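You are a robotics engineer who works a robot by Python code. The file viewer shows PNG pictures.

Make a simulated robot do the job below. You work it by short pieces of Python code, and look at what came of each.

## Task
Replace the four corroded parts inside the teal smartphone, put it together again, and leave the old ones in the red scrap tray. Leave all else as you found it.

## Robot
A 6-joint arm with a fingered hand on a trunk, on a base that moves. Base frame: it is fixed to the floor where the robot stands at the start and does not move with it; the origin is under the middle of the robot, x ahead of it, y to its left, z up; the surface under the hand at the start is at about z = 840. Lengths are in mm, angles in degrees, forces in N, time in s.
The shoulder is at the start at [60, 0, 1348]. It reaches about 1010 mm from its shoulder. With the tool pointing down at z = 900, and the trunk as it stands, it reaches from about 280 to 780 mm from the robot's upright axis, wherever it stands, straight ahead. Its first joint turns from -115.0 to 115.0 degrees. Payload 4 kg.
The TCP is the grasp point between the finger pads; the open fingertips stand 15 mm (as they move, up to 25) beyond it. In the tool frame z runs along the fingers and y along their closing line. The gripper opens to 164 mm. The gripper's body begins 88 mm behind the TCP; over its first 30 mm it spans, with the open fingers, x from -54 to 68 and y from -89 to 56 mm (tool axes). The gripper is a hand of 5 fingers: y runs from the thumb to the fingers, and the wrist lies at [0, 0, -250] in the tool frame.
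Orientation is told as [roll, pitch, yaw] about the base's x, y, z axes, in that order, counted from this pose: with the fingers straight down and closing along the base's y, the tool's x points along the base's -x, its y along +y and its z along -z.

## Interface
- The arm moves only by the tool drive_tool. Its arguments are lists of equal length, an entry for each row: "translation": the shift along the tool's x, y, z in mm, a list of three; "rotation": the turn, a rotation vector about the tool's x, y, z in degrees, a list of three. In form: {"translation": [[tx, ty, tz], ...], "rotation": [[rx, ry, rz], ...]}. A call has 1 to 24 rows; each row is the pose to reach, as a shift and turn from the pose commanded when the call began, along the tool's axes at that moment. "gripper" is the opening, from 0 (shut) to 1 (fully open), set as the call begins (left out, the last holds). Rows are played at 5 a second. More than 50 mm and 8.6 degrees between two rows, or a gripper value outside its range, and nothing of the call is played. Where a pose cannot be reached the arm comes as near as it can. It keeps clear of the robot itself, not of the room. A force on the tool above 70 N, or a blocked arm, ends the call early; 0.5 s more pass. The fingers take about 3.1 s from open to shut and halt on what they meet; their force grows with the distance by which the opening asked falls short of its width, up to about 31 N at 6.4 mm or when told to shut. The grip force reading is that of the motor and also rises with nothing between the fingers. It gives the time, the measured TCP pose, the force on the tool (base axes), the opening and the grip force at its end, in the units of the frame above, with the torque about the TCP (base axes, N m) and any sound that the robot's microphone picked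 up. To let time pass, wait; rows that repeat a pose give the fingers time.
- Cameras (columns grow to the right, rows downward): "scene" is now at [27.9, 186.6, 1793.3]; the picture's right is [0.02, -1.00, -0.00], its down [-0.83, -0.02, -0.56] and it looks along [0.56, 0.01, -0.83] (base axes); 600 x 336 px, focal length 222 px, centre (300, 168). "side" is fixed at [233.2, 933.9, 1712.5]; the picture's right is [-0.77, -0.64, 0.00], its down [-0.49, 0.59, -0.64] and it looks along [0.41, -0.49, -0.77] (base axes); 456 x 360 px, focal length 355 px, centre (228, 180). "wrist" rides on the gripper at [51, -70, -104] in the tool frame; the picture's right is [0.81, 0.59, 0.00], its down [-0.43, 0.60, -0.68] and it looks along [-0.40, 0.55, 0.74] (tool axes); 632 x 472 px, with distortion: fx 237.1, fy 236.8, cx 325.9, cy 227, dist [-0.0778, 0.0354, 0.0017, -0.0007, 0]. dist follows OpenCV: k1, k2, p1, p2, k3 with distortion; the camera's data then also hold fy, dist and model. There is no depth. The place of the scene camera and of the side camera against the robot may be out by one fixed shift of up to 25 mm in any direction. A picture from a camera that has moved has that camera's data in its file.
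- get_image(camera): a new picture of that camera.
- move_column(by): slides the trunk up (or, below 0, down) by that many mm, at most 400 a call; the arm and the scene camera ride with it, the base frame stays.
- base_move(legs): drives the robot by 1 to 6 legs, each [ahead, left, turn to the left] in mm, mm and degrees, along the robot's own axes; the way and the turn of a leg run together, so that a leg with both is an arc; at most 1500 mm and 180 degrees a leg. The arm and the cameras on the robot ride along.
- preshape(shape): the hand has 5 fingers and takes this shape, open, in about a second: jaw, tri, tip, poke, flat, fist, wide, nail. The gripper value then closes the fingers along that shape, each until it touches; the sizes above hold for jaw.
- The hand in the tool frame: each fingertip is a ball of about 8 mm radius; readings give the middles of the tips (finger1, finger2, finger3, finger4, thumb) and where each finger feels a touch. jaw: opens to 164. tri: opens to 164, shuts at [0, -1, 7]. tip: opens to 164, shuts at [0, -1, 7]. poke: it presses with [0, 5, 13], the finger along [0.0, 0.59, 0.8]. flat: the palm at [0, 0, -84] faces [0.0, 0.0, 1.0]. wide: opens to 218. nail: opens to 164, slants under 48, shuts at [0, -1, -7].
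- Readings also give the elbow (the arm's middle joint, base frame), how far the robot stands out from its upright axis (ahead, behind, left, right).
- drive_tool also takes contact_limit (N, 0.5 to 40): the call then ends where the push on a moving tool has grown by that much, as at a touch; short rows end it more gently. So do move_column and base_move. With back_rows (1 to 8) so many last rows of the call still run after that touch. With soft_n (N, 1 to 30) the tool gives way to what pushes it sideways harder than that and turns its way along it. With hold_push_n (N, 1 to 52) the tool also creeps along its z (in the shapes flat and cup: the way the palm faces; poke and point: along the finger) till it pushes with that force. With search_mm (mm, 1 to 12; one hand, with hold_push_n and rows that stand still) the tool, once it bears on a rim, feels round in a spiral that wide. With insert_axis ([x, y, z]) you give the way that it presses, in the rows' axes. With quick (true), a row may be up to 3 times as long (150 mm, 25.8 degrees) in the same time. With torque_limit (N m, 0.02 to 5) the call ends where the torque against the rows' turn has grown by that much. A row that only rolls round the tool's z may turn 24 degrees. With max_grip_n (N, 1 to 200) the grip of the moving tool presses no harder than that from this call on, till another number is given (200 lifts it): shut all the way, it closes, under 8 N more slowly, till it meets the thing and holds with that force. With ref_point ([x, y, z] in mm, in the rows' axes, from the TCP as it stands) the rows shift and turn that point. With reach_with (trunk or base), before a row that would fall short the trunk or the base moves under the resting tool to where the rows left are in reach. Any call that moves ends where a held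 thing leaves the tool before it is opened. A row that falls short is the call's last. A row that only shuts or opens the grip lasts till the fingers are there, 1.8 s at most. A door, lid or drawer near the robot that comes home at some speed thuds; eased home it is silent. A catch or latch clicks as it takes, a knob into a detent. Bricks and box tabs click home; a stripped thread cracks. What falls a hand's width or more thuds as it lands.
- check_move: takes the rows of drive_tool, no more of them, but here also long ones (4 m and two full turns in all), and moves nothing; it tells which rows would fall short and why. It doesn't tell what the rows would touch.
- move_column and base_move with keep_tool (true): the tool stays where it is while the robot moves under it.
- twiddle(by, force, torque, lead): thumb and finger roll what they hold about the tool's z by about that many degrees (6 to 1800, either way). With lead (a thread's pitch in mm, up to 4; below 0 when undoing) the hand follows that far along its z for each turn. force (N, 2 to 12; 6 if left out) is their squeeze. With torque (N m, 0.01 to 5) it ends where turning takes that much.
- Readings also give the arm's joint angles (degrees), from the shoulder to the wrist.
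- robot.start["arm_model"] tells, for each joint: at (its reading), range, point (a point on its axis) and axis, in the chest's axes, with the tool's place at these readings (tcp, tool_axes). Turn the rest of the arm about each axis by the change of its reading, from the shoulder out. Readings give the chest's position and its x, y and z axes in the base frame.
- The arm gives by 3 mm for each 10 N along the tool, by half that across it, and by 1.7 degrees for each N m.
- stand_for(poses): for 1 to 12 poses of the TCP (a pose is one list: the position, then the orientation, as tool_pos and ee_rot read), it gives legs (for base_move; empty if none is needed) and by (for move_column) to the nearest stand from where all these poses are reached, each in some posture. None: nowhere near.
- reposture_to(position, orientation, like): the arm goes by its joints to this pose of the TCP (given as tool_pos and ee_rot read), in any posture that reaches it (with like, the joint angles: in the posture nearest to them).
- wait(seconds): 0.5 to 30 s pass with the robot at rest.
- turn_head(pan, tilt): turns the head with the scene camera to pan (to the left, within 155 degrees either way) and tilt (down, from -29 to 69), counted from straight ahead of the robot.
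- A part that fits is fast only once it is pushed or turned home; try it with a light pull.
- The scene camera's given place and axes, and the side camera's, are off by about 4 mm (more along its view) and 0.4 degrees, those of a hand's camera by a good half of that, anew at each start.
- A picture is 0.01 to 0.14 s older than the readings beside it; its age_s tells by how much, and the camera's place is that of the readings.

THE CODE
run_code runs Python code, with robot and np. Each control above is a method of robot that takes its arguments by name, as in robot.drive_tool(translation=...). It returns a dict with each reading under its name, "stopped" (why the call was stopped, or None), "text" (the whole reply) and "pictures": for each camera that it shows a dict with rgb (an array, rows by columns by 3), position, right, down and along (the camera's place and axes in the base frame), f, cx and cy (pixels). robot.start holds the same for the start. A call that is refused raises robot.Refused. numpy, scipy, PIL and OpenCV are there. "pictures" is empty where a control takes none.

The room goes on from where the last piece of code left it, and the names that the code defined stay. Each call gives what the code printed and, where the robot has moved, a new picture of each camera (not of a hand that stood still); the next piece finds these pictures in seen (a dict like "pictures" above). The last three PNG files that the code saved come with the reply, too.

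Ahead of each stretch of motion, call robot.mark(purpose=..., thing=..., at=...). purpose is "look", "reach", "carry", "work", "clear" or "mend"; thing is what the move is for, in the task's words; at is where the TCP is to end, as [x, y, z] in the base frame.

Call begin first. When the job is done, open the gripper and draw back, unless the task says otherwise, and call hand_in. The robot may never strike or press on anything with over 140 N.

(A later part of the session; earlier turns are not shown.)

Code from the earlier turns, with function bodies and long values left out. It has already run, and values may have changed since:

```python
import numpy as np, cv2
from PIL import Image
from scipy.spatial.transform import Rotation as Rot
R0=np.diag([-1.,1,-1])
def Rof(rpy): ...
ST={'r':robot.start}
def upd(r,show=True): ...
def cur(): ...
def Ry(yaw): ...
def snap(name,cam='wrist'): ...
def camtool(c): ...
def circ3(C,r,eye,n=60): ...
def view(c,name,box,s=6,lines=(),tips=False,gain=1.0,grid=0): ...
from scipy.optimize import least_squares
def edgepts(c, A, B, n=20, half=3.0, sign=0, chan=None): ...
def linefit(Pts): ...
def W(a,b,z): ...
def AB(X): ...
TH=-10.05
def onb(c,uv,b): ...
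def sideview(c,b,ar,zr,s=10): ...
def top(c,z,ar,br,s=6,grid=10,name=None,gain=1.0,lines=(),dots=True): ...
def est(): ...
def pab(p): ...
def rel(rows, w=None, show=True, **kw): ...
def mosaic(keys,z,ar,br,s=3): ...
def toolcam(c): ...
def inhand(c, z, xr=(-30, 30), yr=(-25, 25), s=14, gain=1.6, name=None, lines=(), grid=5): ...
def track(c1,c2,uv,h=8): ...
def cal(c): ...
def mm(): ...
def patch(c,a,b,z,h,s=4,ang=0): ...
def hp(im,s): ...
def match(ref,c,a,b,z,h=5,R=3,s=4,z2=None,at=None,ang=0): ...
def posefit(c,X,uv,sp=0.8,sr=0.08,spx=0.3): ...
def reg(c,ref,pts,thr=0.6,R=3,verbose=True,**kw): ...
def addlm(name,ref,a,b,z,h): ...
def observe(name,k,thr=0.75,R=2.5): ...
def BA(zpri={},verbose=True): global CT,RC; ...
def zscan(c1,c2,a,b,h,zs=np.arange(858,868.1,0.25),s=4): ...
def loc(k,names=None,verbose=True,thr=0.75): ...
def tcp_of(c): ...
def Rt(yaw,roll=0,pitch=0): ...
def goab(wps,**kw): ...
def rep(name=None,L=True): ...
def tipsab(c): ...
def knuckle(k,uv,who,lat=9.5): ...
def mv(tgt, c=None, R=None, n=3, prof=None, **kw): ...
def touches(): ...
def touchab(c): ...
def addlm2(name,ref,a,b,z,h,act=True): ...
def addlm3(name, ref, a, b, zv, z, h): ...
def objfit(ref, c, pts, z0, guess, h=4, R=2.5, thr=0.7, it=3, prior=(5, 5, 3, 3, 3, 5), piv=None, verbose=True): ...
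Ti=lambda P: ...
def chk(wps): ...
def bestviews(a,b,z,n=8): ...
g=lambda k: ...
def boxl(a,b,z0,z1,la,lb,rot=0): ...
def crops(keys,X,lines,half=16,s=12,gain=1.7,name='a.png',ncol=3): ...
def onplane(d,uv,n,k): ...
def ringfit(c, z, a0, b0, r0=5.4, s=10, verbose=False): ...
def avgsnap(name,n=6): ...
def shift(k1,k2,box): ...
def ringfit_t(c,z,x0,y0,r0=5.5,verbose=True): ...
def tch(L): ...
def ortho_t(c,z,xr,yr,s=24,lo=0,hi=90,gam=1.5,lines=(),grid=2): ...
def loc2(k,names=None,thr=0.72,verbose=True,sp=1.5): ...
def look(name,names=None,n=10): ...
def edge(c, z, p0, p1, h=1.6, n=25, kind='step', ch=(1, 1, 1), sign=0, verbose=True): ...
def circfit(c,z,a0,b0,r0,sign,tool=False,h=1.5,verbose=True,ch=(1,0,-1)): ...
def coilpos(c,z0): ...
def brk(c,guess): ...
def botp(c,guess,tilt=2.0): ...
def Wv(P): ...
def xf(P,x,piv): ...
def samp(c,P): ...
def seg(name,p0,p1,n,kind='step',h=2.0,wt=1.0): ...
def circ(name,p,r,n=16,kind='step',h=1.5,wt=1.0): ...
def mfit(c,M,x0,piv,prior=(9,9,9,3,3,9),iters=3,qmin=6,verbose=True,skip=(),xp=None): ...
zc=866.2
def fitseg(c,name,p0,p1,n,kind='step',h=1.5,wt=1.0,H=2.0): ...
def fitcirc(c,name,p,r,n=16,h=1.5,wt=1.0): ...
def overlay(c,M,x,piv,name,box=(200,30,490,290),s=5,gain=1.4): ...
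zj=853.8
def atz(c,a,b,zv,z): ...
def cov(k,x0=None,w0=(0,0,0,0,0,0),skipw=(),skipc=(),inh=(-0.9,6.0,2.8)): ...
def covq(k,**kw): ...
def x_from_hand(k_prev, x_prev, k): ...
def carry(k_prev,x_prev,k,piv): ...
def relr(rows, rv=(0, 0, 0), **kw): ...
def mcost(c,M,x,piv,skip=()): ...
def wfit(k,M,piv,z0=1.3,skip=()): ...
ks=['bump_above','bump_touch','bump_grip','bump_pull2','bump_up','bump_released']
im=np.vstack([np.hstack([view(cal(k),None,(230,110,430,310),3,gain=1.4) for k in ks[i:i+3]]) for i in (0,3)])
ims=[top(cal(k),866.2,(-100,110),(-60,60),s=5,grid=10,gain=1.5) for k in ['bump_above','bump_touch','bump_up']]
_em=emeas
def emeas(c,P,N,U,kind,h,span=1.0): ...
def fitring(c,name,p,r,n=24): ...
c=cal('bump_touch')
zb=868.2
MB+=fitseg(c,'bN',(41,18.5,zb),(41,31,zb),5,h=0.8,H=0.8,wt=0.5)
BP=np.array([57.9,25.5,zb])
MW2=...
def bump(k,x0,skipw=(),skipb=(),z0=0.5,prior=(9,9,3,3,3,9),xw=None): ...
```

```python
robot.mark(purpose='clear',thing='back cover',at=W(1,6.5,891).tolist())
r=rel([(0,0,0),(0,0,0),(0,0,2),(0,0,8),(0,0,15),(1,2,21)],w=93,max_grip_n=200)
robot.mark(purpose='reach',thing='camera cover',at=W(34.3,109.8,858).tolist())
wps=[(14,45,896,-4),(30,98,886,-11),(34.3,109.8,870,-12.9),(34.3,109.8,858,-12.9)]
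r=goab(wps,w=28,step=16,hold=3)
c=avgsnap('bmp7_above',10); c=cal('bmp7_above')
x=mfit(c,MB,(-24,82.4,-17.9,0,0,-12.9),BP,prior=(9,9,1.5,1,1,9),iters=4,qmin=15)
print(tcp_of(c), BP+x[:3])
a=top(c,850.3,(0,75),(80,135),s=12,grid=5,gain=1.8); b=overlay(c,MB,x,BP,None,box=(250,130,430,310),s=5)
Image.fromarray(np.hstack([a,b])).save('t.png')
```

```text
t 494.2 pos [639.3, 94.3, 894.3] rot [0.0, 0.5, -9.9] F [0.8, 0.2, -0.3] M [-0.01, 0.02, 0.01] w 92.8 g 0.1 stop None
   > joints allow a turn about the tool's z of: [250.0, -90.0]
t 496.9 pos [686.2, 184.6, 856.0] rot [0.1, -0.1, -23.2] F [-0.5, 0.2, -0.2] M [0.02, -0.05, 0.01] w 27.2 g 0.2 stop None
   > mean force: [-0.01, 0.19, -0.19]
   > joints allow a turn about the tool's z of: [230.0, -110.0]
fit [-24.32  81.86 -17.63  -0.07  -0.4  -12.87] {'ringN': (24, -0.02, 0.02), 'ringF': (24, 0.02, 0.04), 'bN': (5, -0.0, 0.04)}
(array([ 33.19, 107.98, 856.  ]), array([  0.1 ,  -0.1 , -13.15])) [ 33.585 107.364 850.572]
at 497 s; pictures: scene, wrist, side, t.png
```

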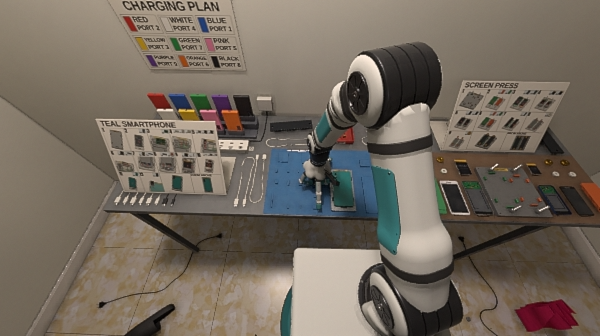

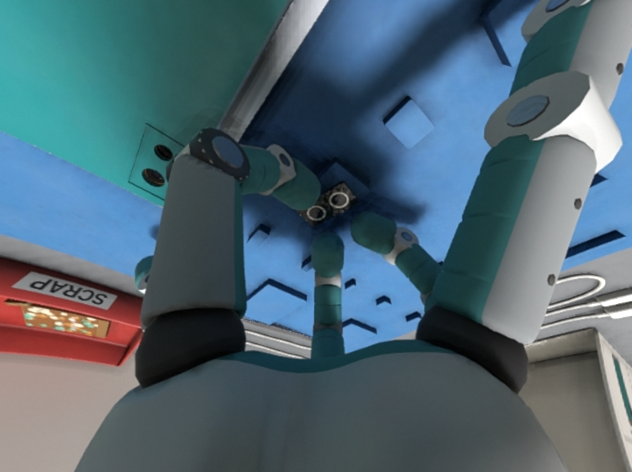

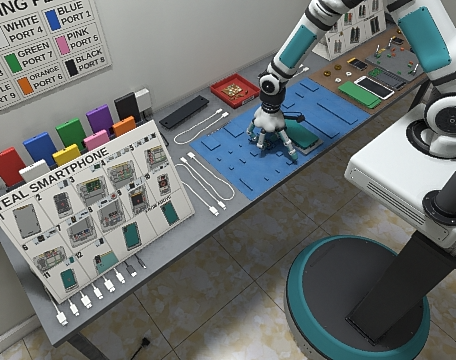

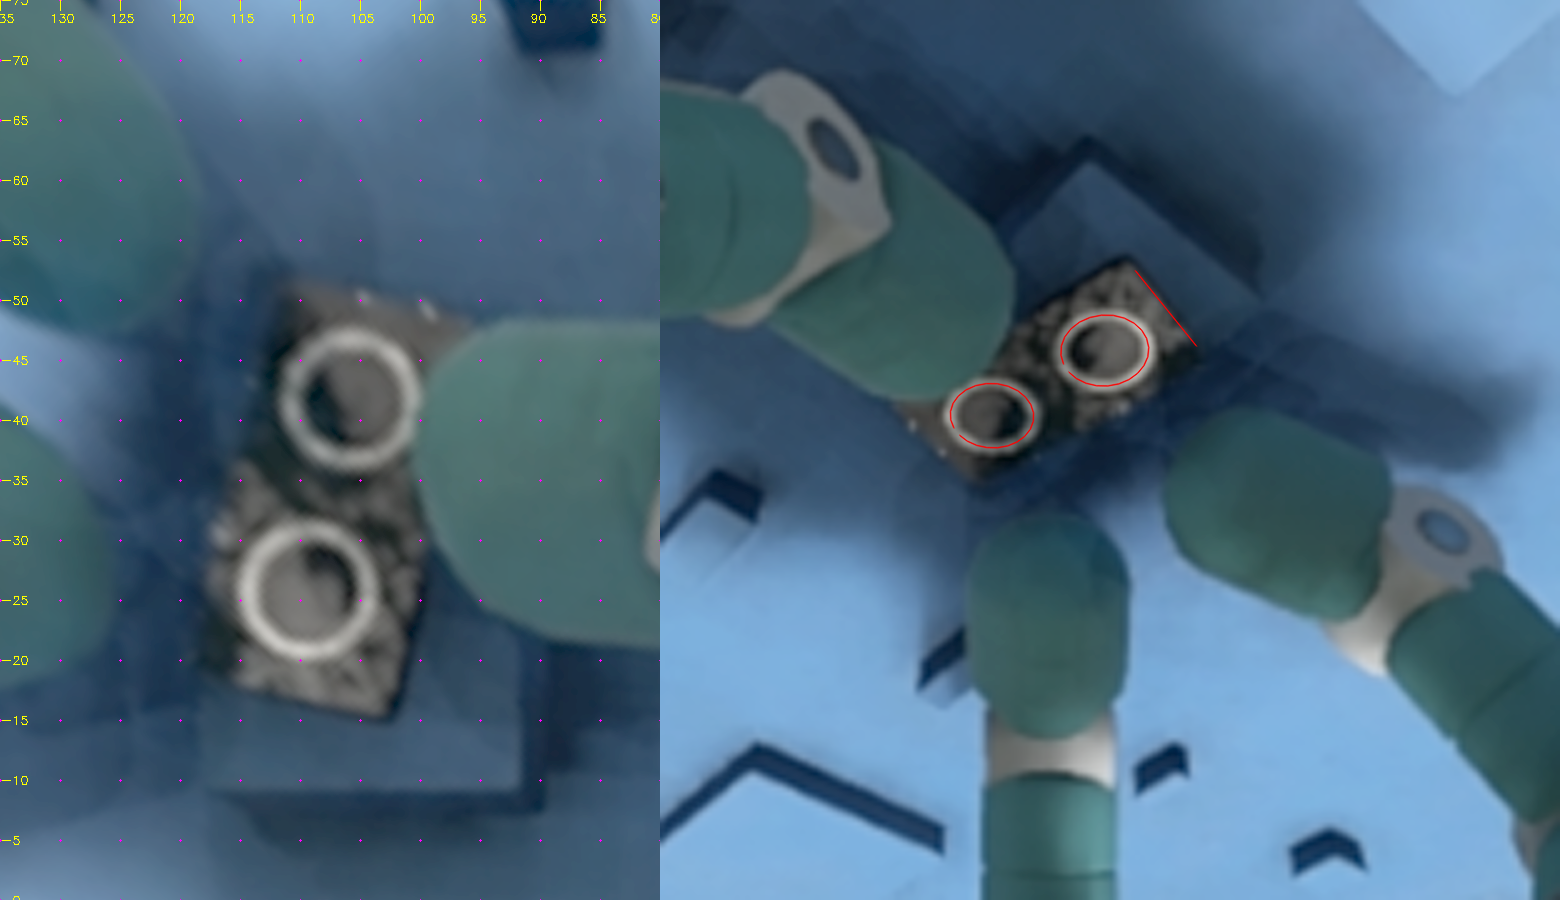

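```python
XB0=x.copy()
robot.mark(purpose='reach',thing='camera cover',at=W(34.0,109.3,848.7).tolist())
r=relr([(0.4,0.6,-2,0.5),(0.7,1.1,-4,1),(0.7,1.1,-5.5,1),(0.7,1.1,-6.5,1),(0.7,1.1,-7.2,1),(0.7,1.1,-7.2,1),(0.7,1.1,-7.2,1),(0.7,1.1,-7.2,1)],rv=(0,0,0.25),contact_limit=3.5)
c=avgsnap('bmp7_touch',10); c=cal('bmp7_touch')
x=mfit(c,MB,XB0,BP,prior=(9,9,1.5,1,1,9),iters=4,qmin=15)
def inhand(k,x,piv=BP):
    c=cal(k); R=Rof(c['ee_rot']); P=W(*(piv+x[:3])); Rz=Rot.from_euler('z',TH,degrees=True).as_matrix()
    Ro=Rz@Rot.from_euler('xyz',x[3:],degrees=True).as_matrix(); Rr=R@R0
    e=Rot.from_matrix(Rr.T@Ro).as_euler('xyz',degrees=True)
    print('part top centre in tool',(R.T@(P-np.array(c['tool_pos']))).round(2),'rot rel',e.round(2))
print(tcp_of(c), BP+x[:3]); inhand('bmp7_touch',x); touchab(c); print(ST['r']['fingertips'])
a=top(c,850.3,(0,75),(80,135),s=12,grid=5,gain=1.8); b=overlay(c,MB,x,BP,None,box=(250,130,430,310),s=5)
Image.fromarray(np.hstack([a,b])).save('t.png')
```

```text
t 498.7 pos [686.8, 184.5, 849.9] rot [0.1, -0.1, -23.2] F [-0.9, -0.5, 1.0] M [-0.06, -0.02, -0.01] w 27.3 g 0.0 stop None
   > mean force: [-0.35, 0.21, 1.28]
   > touch: [-, -, -, -, [1.8, -16.9, 0.0]]
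   > joints allow a turn about the tool's z of: [230.0, -110.0]
fit [-25.95  80.9  -16.47  -0.09  -0.3  -12.95] {'ringN': (24, -0.01, 0.03), 'ringF': (24, 0.02, 0.03), 'bN': (5, -0.01, 0.03)}
(array([ 33.79, 107.98, 849.9 ]), array([  0.1 ,  -0.1 , -13.15])) [ 31.952 106.4   851.732]
part top centre in tool [ 1.43 -1.96 -1.84] rot rel [-0.19 -0.2   0.2 ]
  touch th [ 28.2   91.94 849.87] off [1.4 4.5 7.3]
[[112.4, -36.4, -11.6], [12.8, 18.0, -7.0], [-12.8, 17.8, -7.3], [-112.7, -36.7, -11.4], [0.4, -21.4, -7.3]]
at 499 s; pictures: scene, wrist, side, t.png
```

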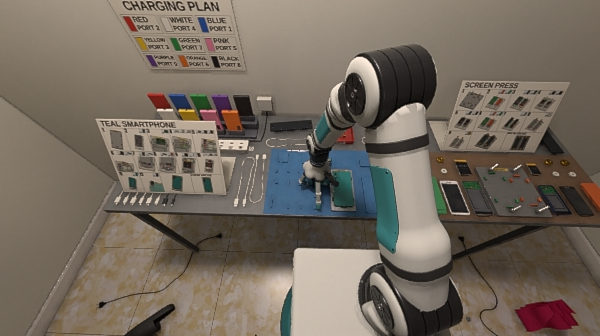

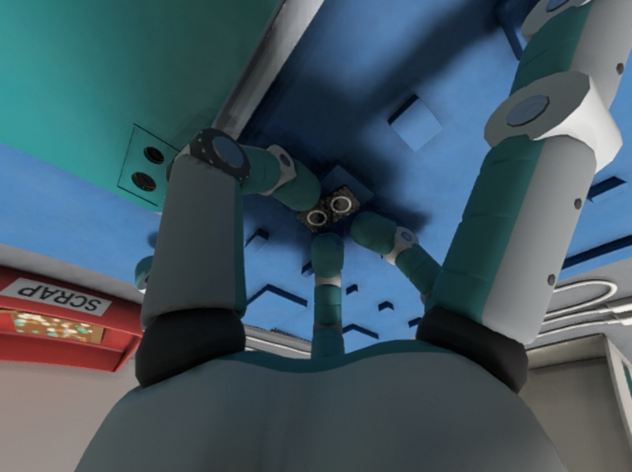

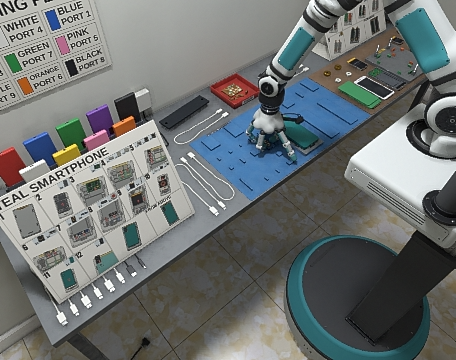

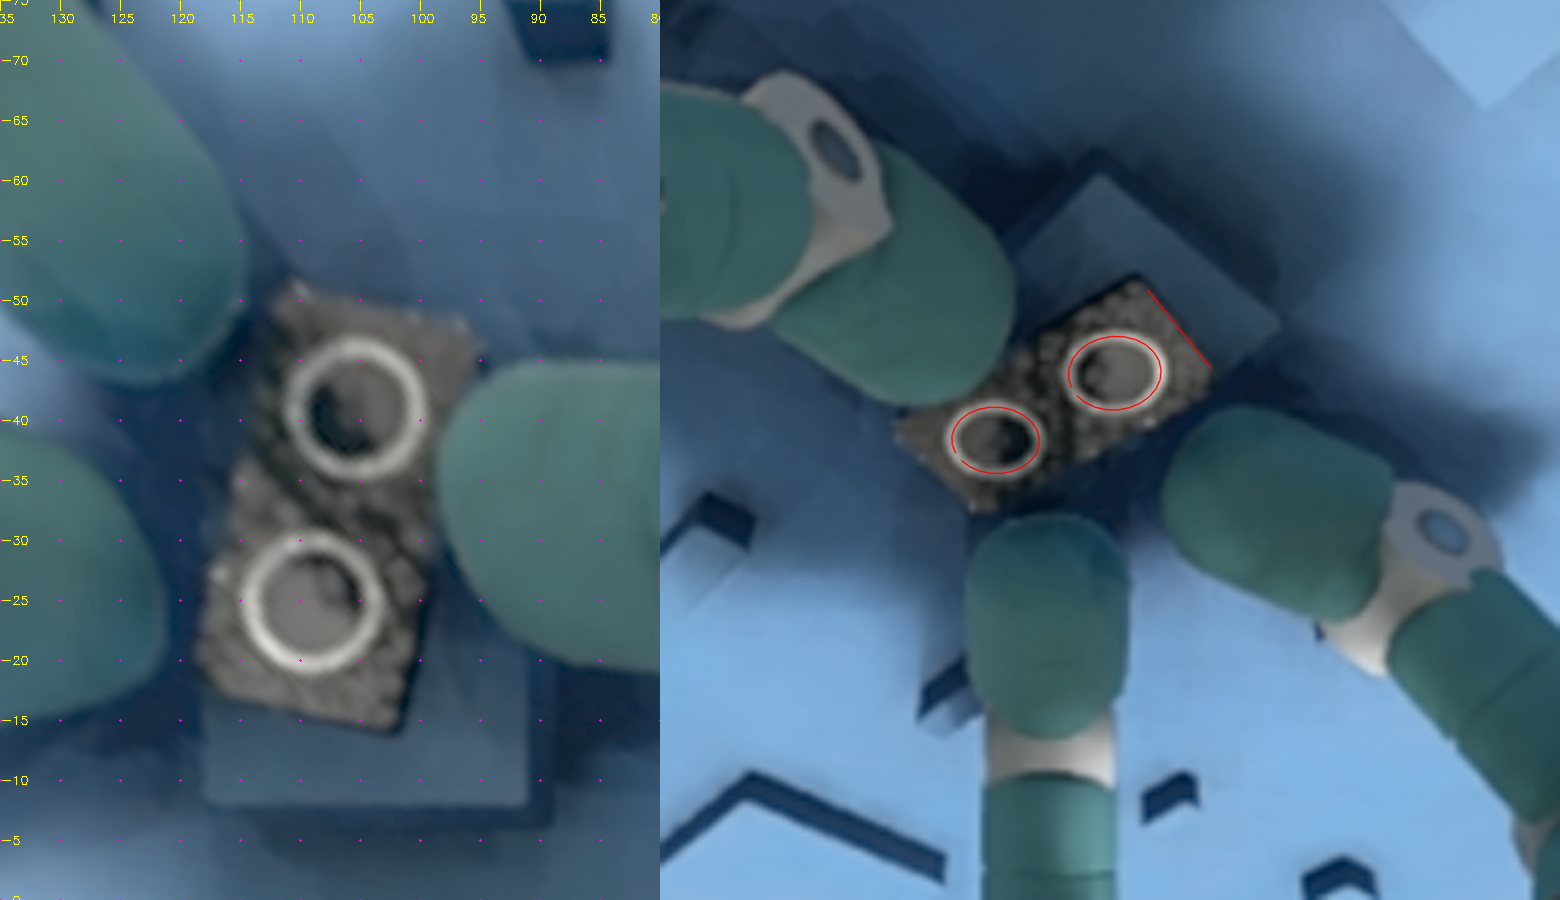

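```python
XB1=x.copy()
r=relr([(0,0,0,0)]*8,w=6,max_grip_n=2.5)
c=avgsnap('bmp7_grip',10); c=cal('bmp7_grip')
x=mfit(c,MB,XB1,BP,prior=(9,9,1.5,3,3,9),iters=4,qmin=15)
print(tcp_of(c), BP+x[:3]); inhand('bmp7_grip',x); touchab(c); print(ST['r']['fingertips'])
a=top(c,850.3,(0,75),(80,135),s=12,grid=5,gain=1.8); b=overlay(c,MB,x,BP,None,box=(250,130,430,310),s=5)
Image.fromarray(np.hstack([a,b])).save('t.png')
```

```text
t 500.7 pos [689.1, 185.8, 849.6] rot [0.1, 0.0, -23.2] F [0.7, 2.4, 2.9] M [0.04, 0.14, -0.02] w 15.1 g 2.5 stop None
   > mean force: [0.24, 1.75, 2.08]
   > touch: [[107.5, -35.4, 0.5], [10.7, 8.1, 2.4], [-9.4, 8.3, -0.6], -, [-3.8, -9.3, -1.3]]
   > joints allow a turn about the tool's z of: [230.0, -110.0]
fit [-24.19  83.44 -16.41   1.44  -0.13 -15.47] {'ringN': (24, -0.0, 0.02), 'ringF': (16, 0.0, 0.02), 'bN': (5, -0.02, 0.06)}
(array([ 35.83, 109.66, 849.6 ]), array([  0.1 ,   0.  , -13.15])) [ 33.709 108.942 851.789]
part top centre in tool [ 1.9  -1.18 -2.19] rot rel [ 1.34 -0.13 -2.32]
  touch f1 [-76.9   99.65 849.04] off [-0.4 -0.5  7.1]
  touch f2 [ 27.26 119.99 847.21] off [ 0.5 -6.6  8.2]
  touch f3 [ 46.87 115.61 850.21] off [-0.3 -5.   6.2]
  touch th [ 37.42  99.74 850.88] off [-3.9  6.4  6. ]
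[[107.9, -34.9, -6.6], [10.2, 14.7, -5.8], [-9.1, 13.3, -6.8], [-108.2, -35.2, -7.9], [0.1, -15.7, -7.3]]
at 501 s; pictures: scene, wrist, side, t.png
```

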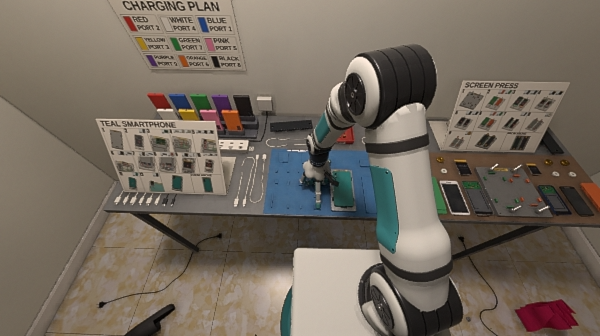

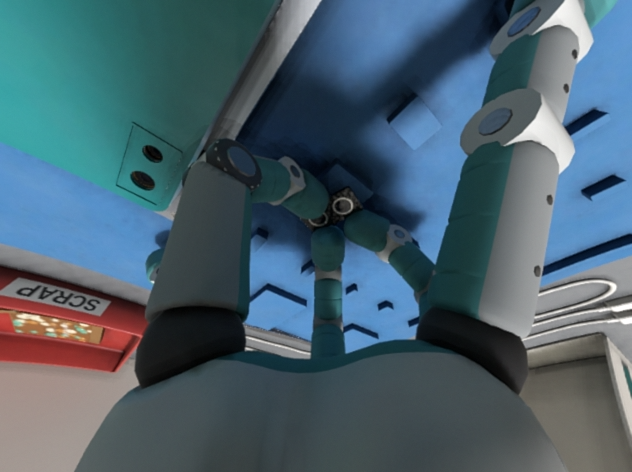

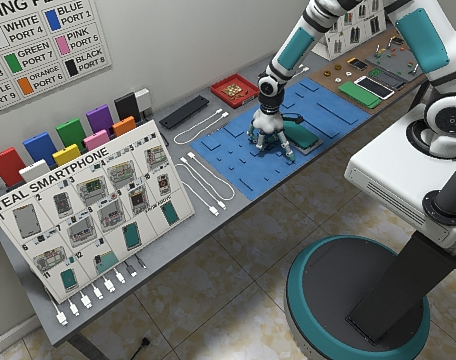

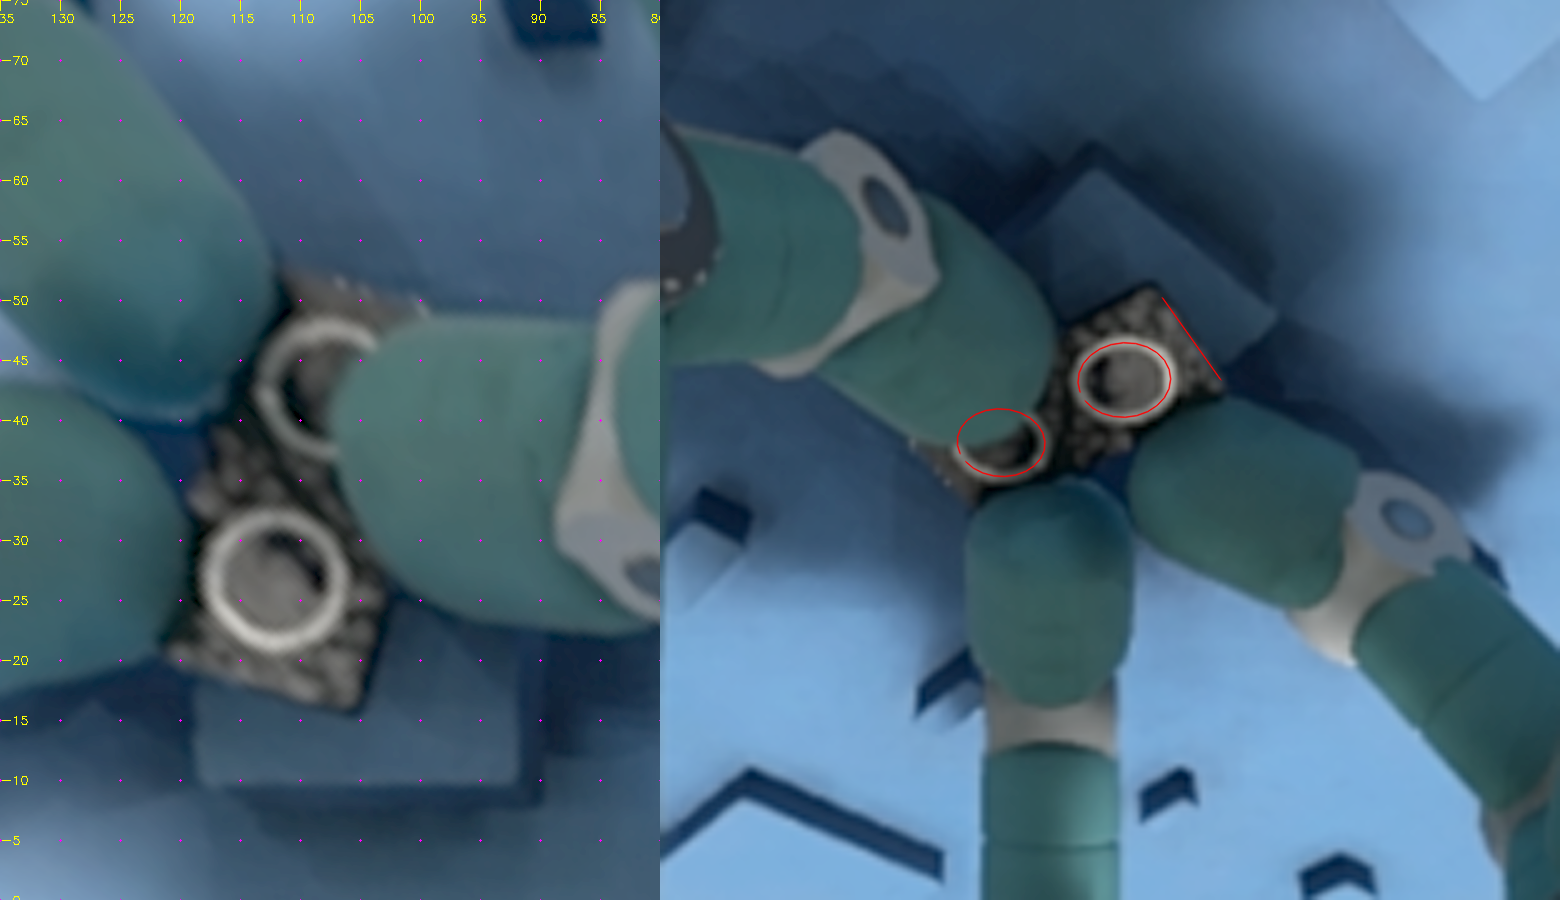

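```python
XB2=x.copy()
robot.mark(purpose='carry',thing='camera cover',at=W(58.5,27.5,872).tolist())
r=relr([(0,0,0.8,0),(0,0,1.6,0),(0,0,2.4,0),(0,0,3.2,0),(0,0,4.2,0),(0,0,5.5,0),(0,0,7,0),(0,0,7,0),(0,0,7,0),(0,0,7,0)])
c=avgsnap('bmp7_up',10); c=cal('bmp7_up')
x=mfit(c,MB,carry('bmp7_grip',XB2,'bmp7_up',BP),BP,prior=(9,9,1.5,5,5,9),iters=4,qmin=15)
print(tcp_of(c), BP+x[:3]); inhand('bmp7_up',x); touchab(c); print(ST['r']['fingertips'])
a=top(c,BP[2]+x[2],(0,75),(80,135),s=12,grid=5,gain=1.8); b=overlay(c,MB,x,BP,None,box=(250,130,430,310),s=5)
Image.fromarray(np.hstack([a,b])).save('t.png')
```

```text
t 502.8 pos [687.7, 184.9, 856.5] rot [0.1, -0.1, -23.2] F [0.1, -0.5, -0.7] M [0.0, -0.02, -0.01] w 14.3 g 2.2 stop None
   > mean force: [0.21, -0.16, -0.03]
   > touch: [-, [10.0, 7.0, -2.1], [-8.5, 6.5, -1.9], -, [-3.7, -10.2, -0.3]]
   > joints allow a turn about the tool's z of: [230.0, -110.0]
fit [-25.64  81.59  -9.95   3.49  -1.96 -14.92] {'ringN': (24, 0.0, 0.03), 'ringF': (16, 0.04, 0.03), 'bN': (5, 0.21, 0.11)}
(array([ 34.61, 108.53, 856.5 ]), array([  0.1 ,  -0.1 , -13.15])) [ 32.256 107.089 858.252]
part top centre in tool [ 1.96 -1.94 -1.76] rot rel [ 3.39 -1.86 -1.77]
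  touch f2 [ 26.46 117.62 858.59] off [ 0.8 -5.8  4.5]
  touch f3 [ 44.36 112.93 858.43] off [ 0.7 -4.8  4.7]
  touch th [ 35.89  97.76 856.79] off [-3.5  4.9  6.5]
[[106.6, -34.3, -5.9], [9.2, 12.8, -6.6], [-9.2, 11.3, -6.6], [-103.0, -32.6, -2.6], [-0.2, -15.1, -6.8]]
at 503 s; pictures: scene, wrist, side, t.png
```

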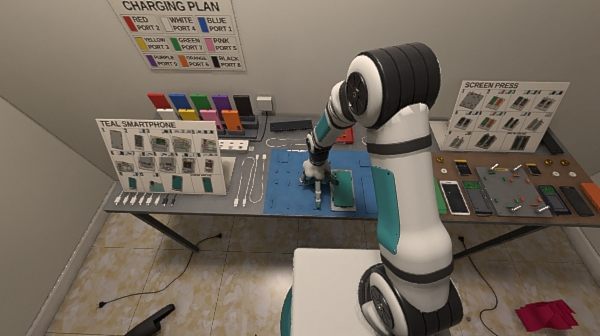

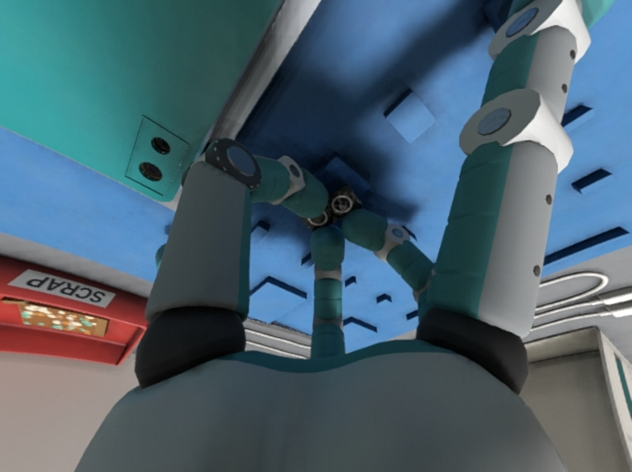

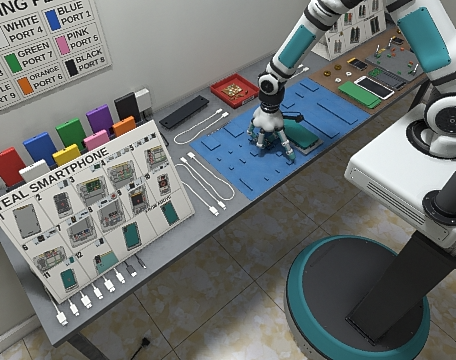

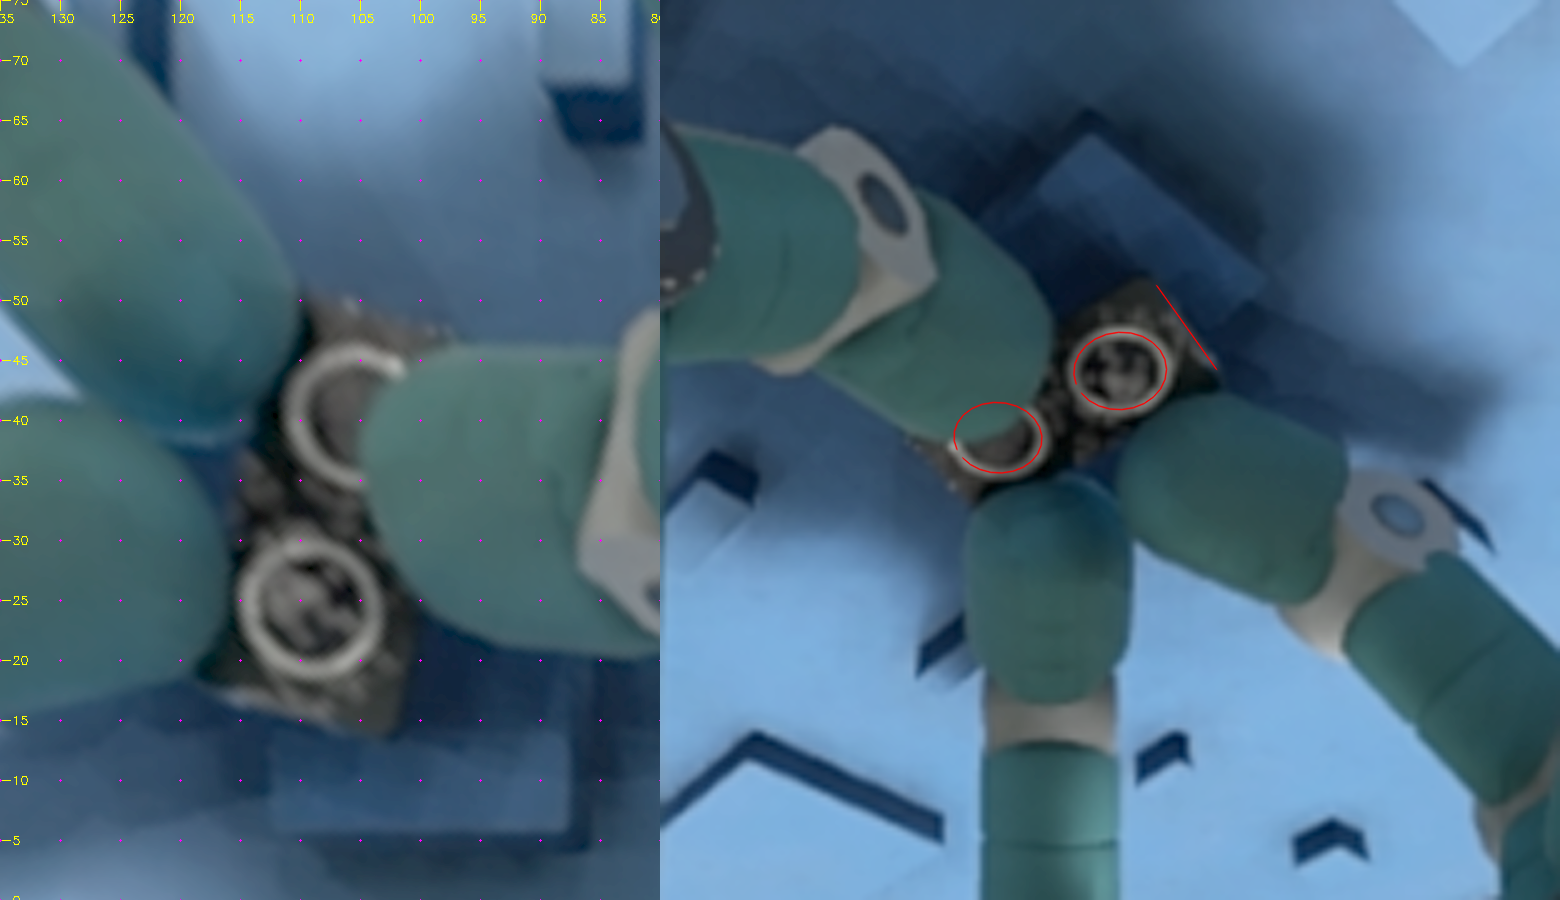

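```python
XB3=x.copy()
p=mm()
wps=[(p[0],p[1],872,-13,0,0),(42,88,884,-9,0.8,0.5),(58,36,882,1,2.3,1.4),(60.2,28.3,878,1.8,2.5,1.5),(60.2,28.3,873.5,1.8,2.5,1.5)]
r=goab(wps,step=10,hold=3)
c=avgsnap('bmp7_over',10); c=cal('bmp7_over')
d,xw,x=bump('bmp7_over',carry('bmp7_up',XB3,'bmp7_over',BP),prior=(9,9,1.5,4,4,9))
inhand('bmp7_over',x); touchab(c); print(ST['r']['fingertips'])
a=top(c,866.2,(30,105),(0,55),s=12,grid=5,gain=1.8); b=overlay(c,MB,x,BP,None,box=(250,130,430,310),s=5)
Image.fromarray(np.hstack([a,b])).save('t.png')
overlay(c,MW2,xw,BP,'t2.png',box=(0,0,632,380),s=2.5);
```

```text
t 506.3 pos [699.3, 102.5, 873.7] rot [-2.8, 1.1, -8.2] F [-0.4, -0.2, -0.3] M [0.02, 0.01, -0.01] w 14.3 g 2.7 stop None
   > mean force: [-0.39, -0.17, -0.43]
   > touch: [-, [9.8, 6.4, -1.9], [-8.9, 5.6, -1.6], -, [-4.0, -9.7, -0.2]]
   > joints allow a turn about the tool's z of: [250.0, -90.0]
world cost 0.122
fit [-0.1   0.54  1.49  0.09  0.37 -0.03] {'cR': (10, -0.07, 0.01), 'cL': (10, 0.13, 0.09), 'cF': (4, -0.5, 0.24), 'jR': (10, -0.01, 0.01), 'jF': (7, -0.08, 0.24), 'sR': (5, 0.0, 0.01), 'sF': (3, 0.07, 0.04), 'sN': (3, -0.08, 0.03), 'padA_N': (6, 0.21, 0.01), 'padA_L': (6, 0.23, 0.01), 'padC_R': (4, -0.9, 0.01), 'padF_R': (6, -0.03, 0.11), 'padN_R': (4, -1.05, 0.0)}
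fit [ 0.74  2.11  7.23  1.04 -0.9   0.08] {'ringN': (23, -0.0, 0.03), 'ringF': (16, 0.03, 0.03), 'bN': (5, 0.28, 0.25)}
>> bmp7_over off seat [0.8  1.58 5.73] [ 0.95 -1.26  0.11] in hand [ 1.77  1.81 -1.73]
part top centre in tool [ 1.87 -1.83 -1.6 ] rot rel [ 3.87 -1.91 -1.87]
  touch f2 [ 50.44  35.59 875.47] off [ 0.6 -6.4  4.7]
  touch f3 [ 69.15  35.38 874.85] off [ 0.3 -5.7  5. ]
  touch th [ 64.73  19.88 874.3 ] off [-3.8  5.4  6.6]
[[106.6, -34.3, -5.9], [9.2, 12.8, -6.6], [-9.2, 11.3, -6.6], [-103.6, -34.4, -2.6], [-0.2, -15.1, -6.8]]
at 506 s; pictures: scene, wrist, side, t.png, t2.png
```

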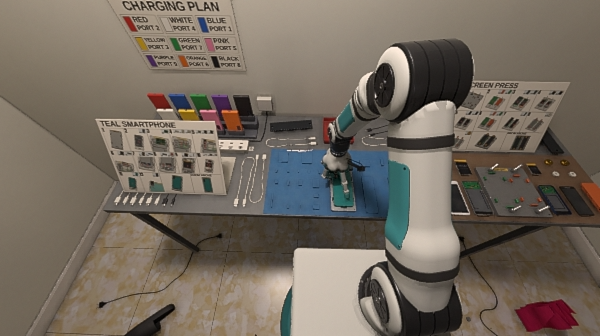

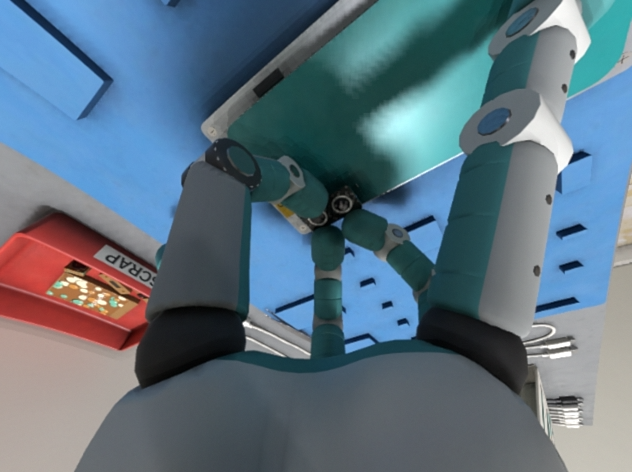

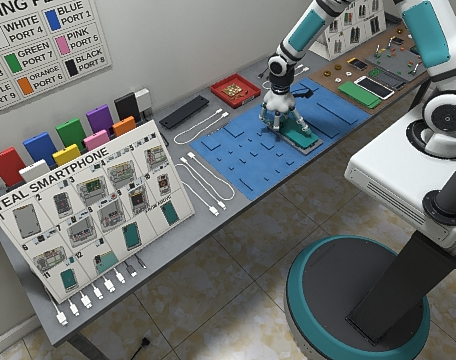

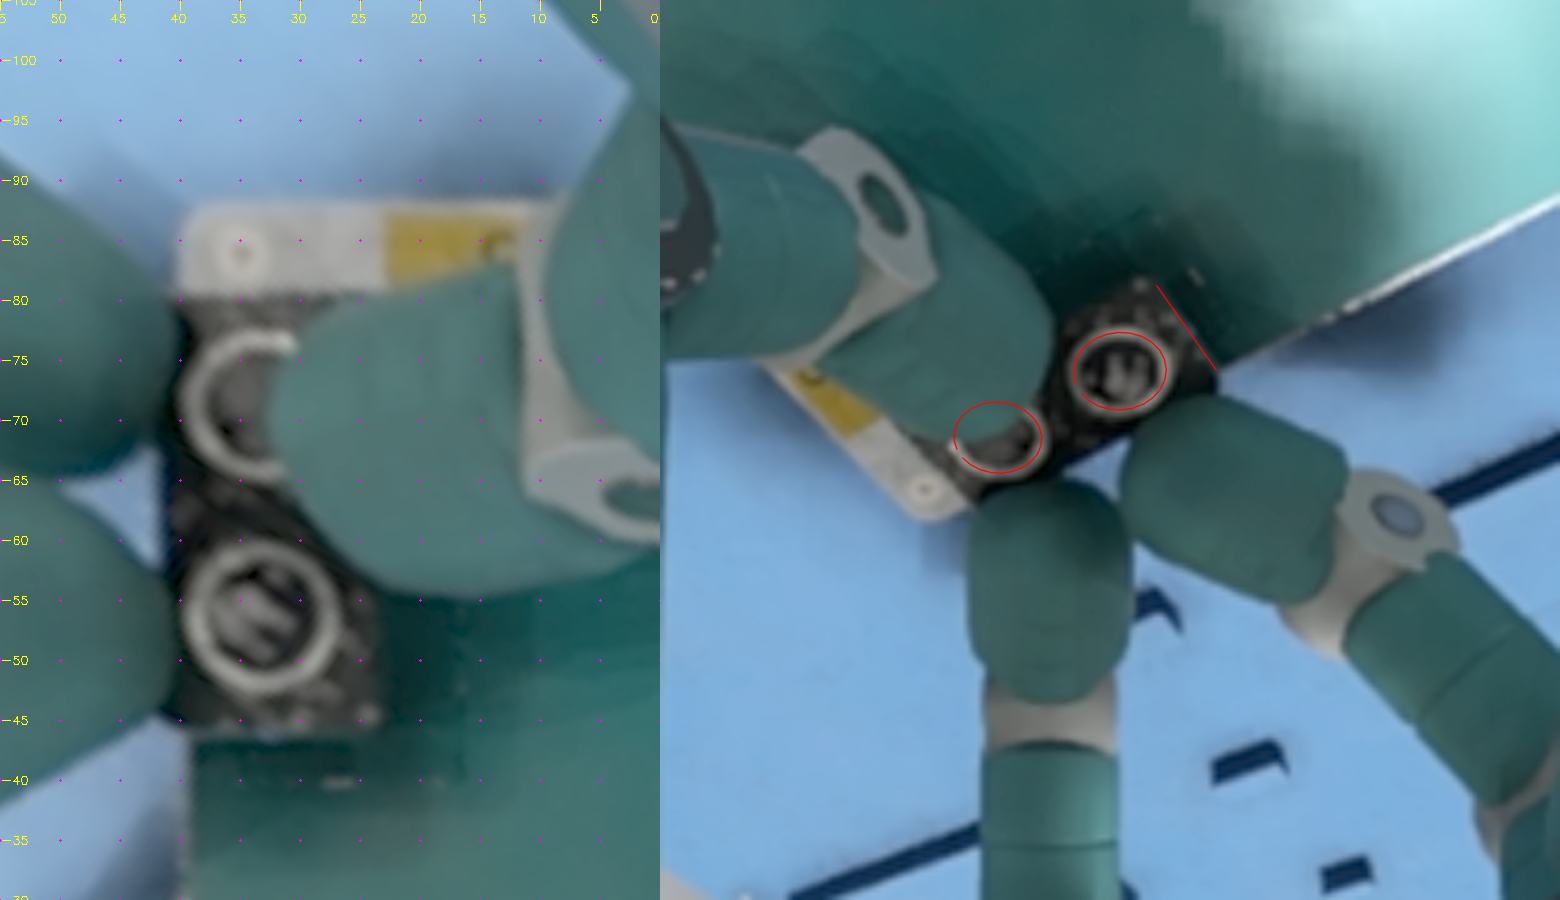

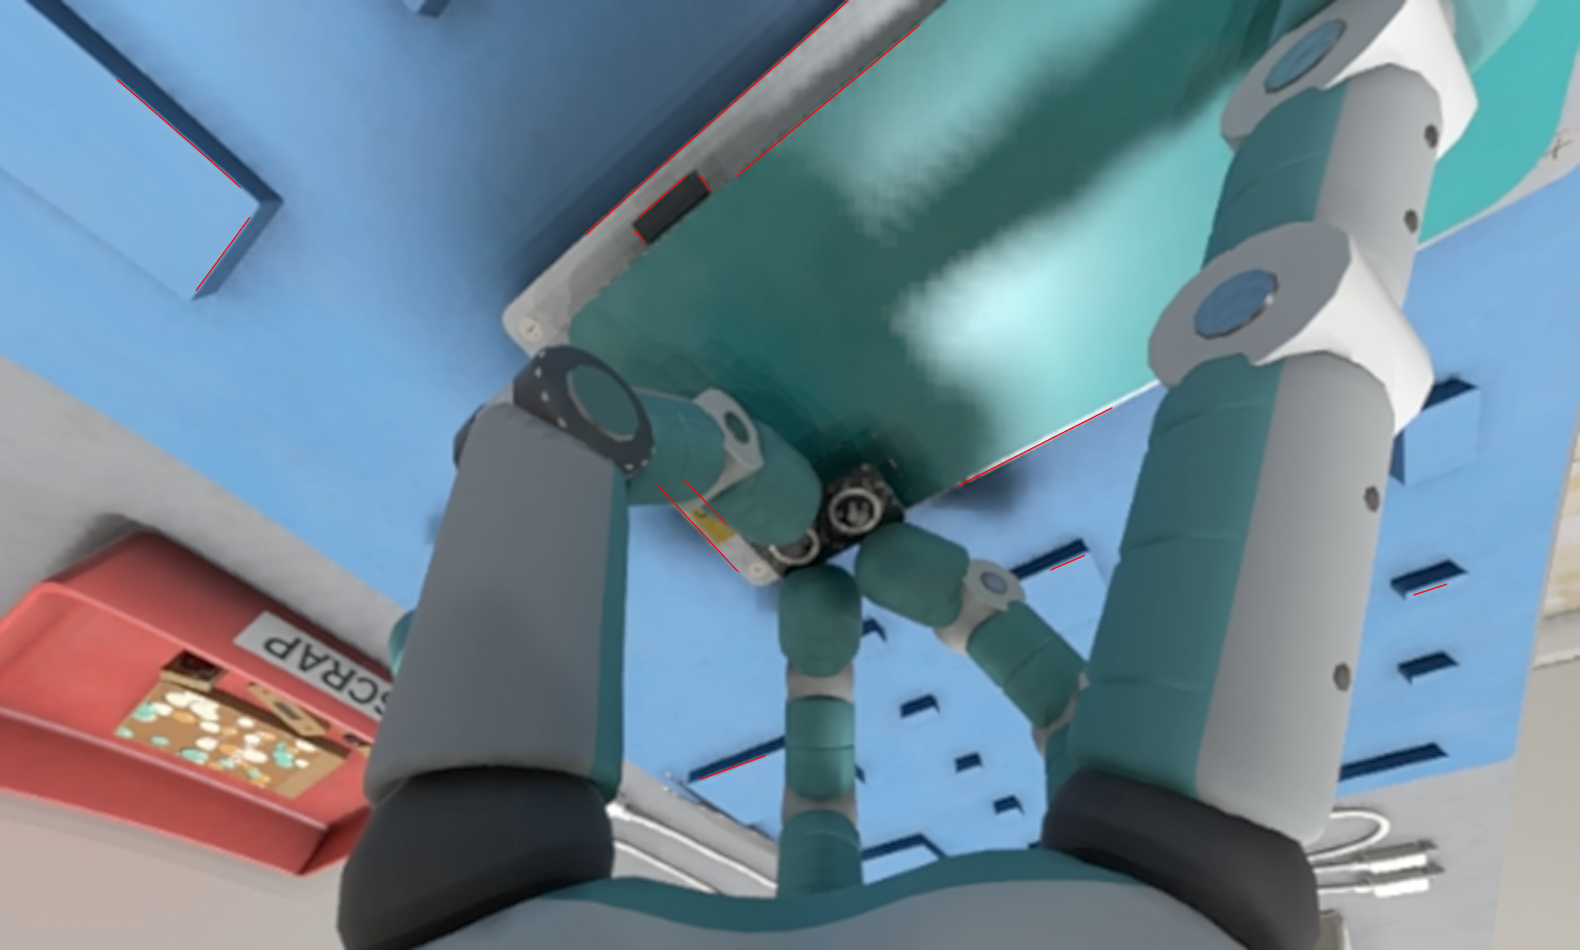

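```python
for m in MW2:
    if m['name']=='jF' and m['P'][1]<18: m['name']='jF2'
SK=('cL','cF','jF2')
XB4=x.copy()
d,xw,x=bump('bmp7_over',XB4,prior=(9,9,1.5,4,4,9),skipw=SK,skipb=('bN',))
inhand('bmp7_over',x)
_=bump('bump_above',np.zeros(6),skipw=SK+('jF',),skipb=('bN',),z0=1)
_=bump('bump_grip',np.zeros(6),skipw=SK,skipb=('bN',))
_=bump('bump_touch',np.zeros(6),skipw=SK,skipb=('bN',))
```

```text
world cost 0.034
fit [ 0.08  0.47  0.66  0.17 -0.   -0.03] {'cR': (10, 0.0, 0.02), 'jR': (10, -0.03, 0.01), 'jF': (5, -0.09, 0.08), 'sR': (5, 0.02, 0.02), 'sF': (3, 0.02, 0.04), 'sN': (3, -0.02, 0.03), 'padA_N': (6, 0.04, 0.01), 'padA_L': (6, 0.07, 0.01), 'padC_R': (4, 0.03, 0.01), 'padF_R': (6, 0.01, 0.06), 'padN_R': (4, -0.04, 0.02)}
fit [ 0.79  2.19  7.1   1.19 -0.98  0.03] {'ringN': (23, 0.0, 0.03), 'ringF': (16, 0.03, 0.03)}
>> bmp7_over off seat [0.7  1.74 6.43] [ 1.02 -0.97  0.06] in hand [ 1.72  1.73 -1.6 ]
part top centre in tool [ 1.81 -1.75 -1.48] rot rel [ 4.03 -1.98 -1.92]
world cost 0.039
fit [-0.73 -0.13  1.07  0.02  0.03  0.02] {'cR': (10, 0.0, 0.03), 'jR': (10, -0.0, 0.01), 'sR': (5, 0.0, 0.01), 'sF': (3, -0.0, 0.04), 'sN': (3, -0.0, 0.02), 'padA_N': (6, -0.0, 0.01), 'padA_L': (6, 0.0, 0.02), 'padC_R': (4, -0.02, 0.04), 'padF_R': (6, -0.03, 0.05), 'padN_R': (4, -0.0, 0.08)}
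fit [-0.33  0.7  -0.38  0.04 -1.08 -0.11] {'ringN': (24, -0.02, 0.02), 'ringF': (17, -0.02, 0.04)}
>> bump_above off seat [ 0.4   0.83 -1.45] [ 0.02 -1.11 -0.13] in hand [ 0.14 -1.01 17.88]
world cost 0.034
fit [ 0.01  0.06 -0.06  0.11  0.07  0.08] {'cR': (10, -0.01, 0.06), 'jR': (10, 0.01, 0.01), 'jF': (5, 0.09, 0.11), 'sR': (5, -0.0, 0.02), 'sF': (3, -0.02, 0.03), 'sN': (3, -0.01, 0.02), 'padA_N': (6, 0.0, 0.01), 'padA_L': (6, 0.02, 0.01), 'padC_R': (4, 0.06, 0.0), 'padF_R': (6, -0.04, 0.06), 'padN_R': (4, 0.03, 0.06)}
fit [ 0.31  0.43 -0.59  0.24 -0.96 -0.34] {'ringN': (24, -0.03, 0.04), 'ringF': (20, 0.03, 0.03)}
>> bump_grip off seat [ 0.3   0.37 -0.54] [ 0.13 -1.03 -0.42] in hand [-3.43  1.48 -1.31]
world cost 0.027
fit [ 0.01 -0.01 -0.    0.01 -0.    0.  ] {'cR': (10, 0.01, 0.02), 'jR': (10, 0.0, 0.01), 'jF': (5, 0.02, 0.05), 'sR': (5, 0.01, 0.0), 'sF': (3, 0.0, 0.0), 'sN': (3, -0.0, 0.0), 'padA_N': (6, -0.0, 0.01), 'padA_L': (6, 0.0, 0.01), 'padC_R': (4, -0.0, 0.02), 'padF_R': (6, -0.02, 0.08), 'padN_R': (4, -0.0, 0.01)}
fit [ 0.17  0.22 -0.33  0.31 -0.35 -0.23] {'ringN': (24, 0.0, 0.04), 'ringF': (24, -0.0, 0.02)}
>> bump_touch off seat [ 0.16  0.23 -0.33] [ 0.3  -0.35 -0.23] in hand [-3.16  1.51 -2.07]
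at 506 s; pictures: none, as the robot has not moved
```

```python
XB4=x.copy()
robot.mark(purpose='carry',thing='camera cover',at=W(59.9,27.7,867.2).tolist())
r=relr([(-0.1,-0.5,-1,0),(-0.2,-1.1,-2.4,0),(-0.25,-1.3,-3.7,0),(-0.25,-1.3,-4.6,0),(-0.25,-1.3,-4.6,0),(-0.25,-1.3,-4.6,0),(-0.25,-1.3,-4.6,0)])
def blook(k,kp,xp):
    c=avgsnap(k,10); c=cal(k)
    d,xw,x=bump(k,carry(kp,xp,k,BP),prior=(9,9,1.5,4,4,9),skipw=SK,skipb=('bN',))
    inhand(k,x); touchab(c); print(ST['r']['fingertips'])
    # offset for given heights along the same sight line
    cam=np.r_[AB(np.array(c['position'])),c['position'][2]]; ray=(BP+x[:3]-cam); ray/=-ray[2]
    print('ray',ray.round(2),' on seat height:',(d[:3]+ray*d[2]).round(2))
    a=top(c,866.2,(30,105),(0,55),s=12,grid=5,gain=1.8); b=overlay(c,MB,x,BP,None,box=(250,130,430,310),s=5,gain=1.8)
    Image.fromarray(np.hstack([a,b])).save('t.png'); return d,xw,x
d,xw,x=blook('bmp7_low','bmp7_over',XB4)
```

```text
t 507.8 pos [699.3, 99.6, 869.2] rot [-2.8, 1.1, -8.2] F [-1.2, 1.1, -1.0] M [-0.01, 0.02, 0.0] w 14.4 g 2.2 stop None
   > mean force: [-1.06, 0.94, -0.11]
   > touch: [-, [10.3, 7.0, -1.4], [-9.4, 5.2, -1.3], -, [-4.1, -9.6, 0.3]]
   > joints allow a turn about the tool's z of: [250.0, -90.0]
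world cost 0.041
fit [ 0.14 -0.09 -0.03  0.17  0.01  0.04] {'cR': (10, -0.02, 0.07), 'jR': (10, -0.0, 0.0), 'jF': (5, -0.13, 0.24), 'sR': (5, 0.03, 0.01), 'sF': (3, -0.01, 0.0), 'sN': (3, -0.04, 0.03), 'padA_N': (6, 0.04, 0.01), 'padA_L': (6, -0.01, 0.01), 'padC_R': (4, 0.05, 0.01), 'padF_R': (6, 0.0, 0.05), 'padN_R': (4, -0.03, 0.02)}
fit [ 1.14 -0.54  2.89  1.13 -1.11  0.36] {'ringN': (23, 0.01, 0.02), 'ringF': (16, 0.01, 0.04)}
>> bmp7_low off seat [ 1.   -0.44  2.92] [ 0.96 -1.11  0.32] in hand [ 1.88  1.61 -1.89]
part top centre in tool [ 1.97 -1.63 -1.78] rot rel [ 3.96 -2.13 -1.6 ]
  touch f2 [ 50.42  33.29 870.45] off [ 1.  -5.9  6. ]
  touch f3 [ 70.16  32.13 870.06] off [-0.2 -6.1  5.3]
  touch th [ 65.33  17.1  869.29] off [-3.9  5.7  7.2]
[[106.6, -34.3, -5.9], [9.3, 12.9, -7.4], [-9.2, 11.3, -6.6], [-103.6, -34.4, -2.6], [-0.2, -15.3, -6.9]]
ray [ 0.41  0.6  -1.  ]  on seat height: [2.19 1.32 0.  ]
at 508 s; pictures: scene, wrist, side, t.png
```

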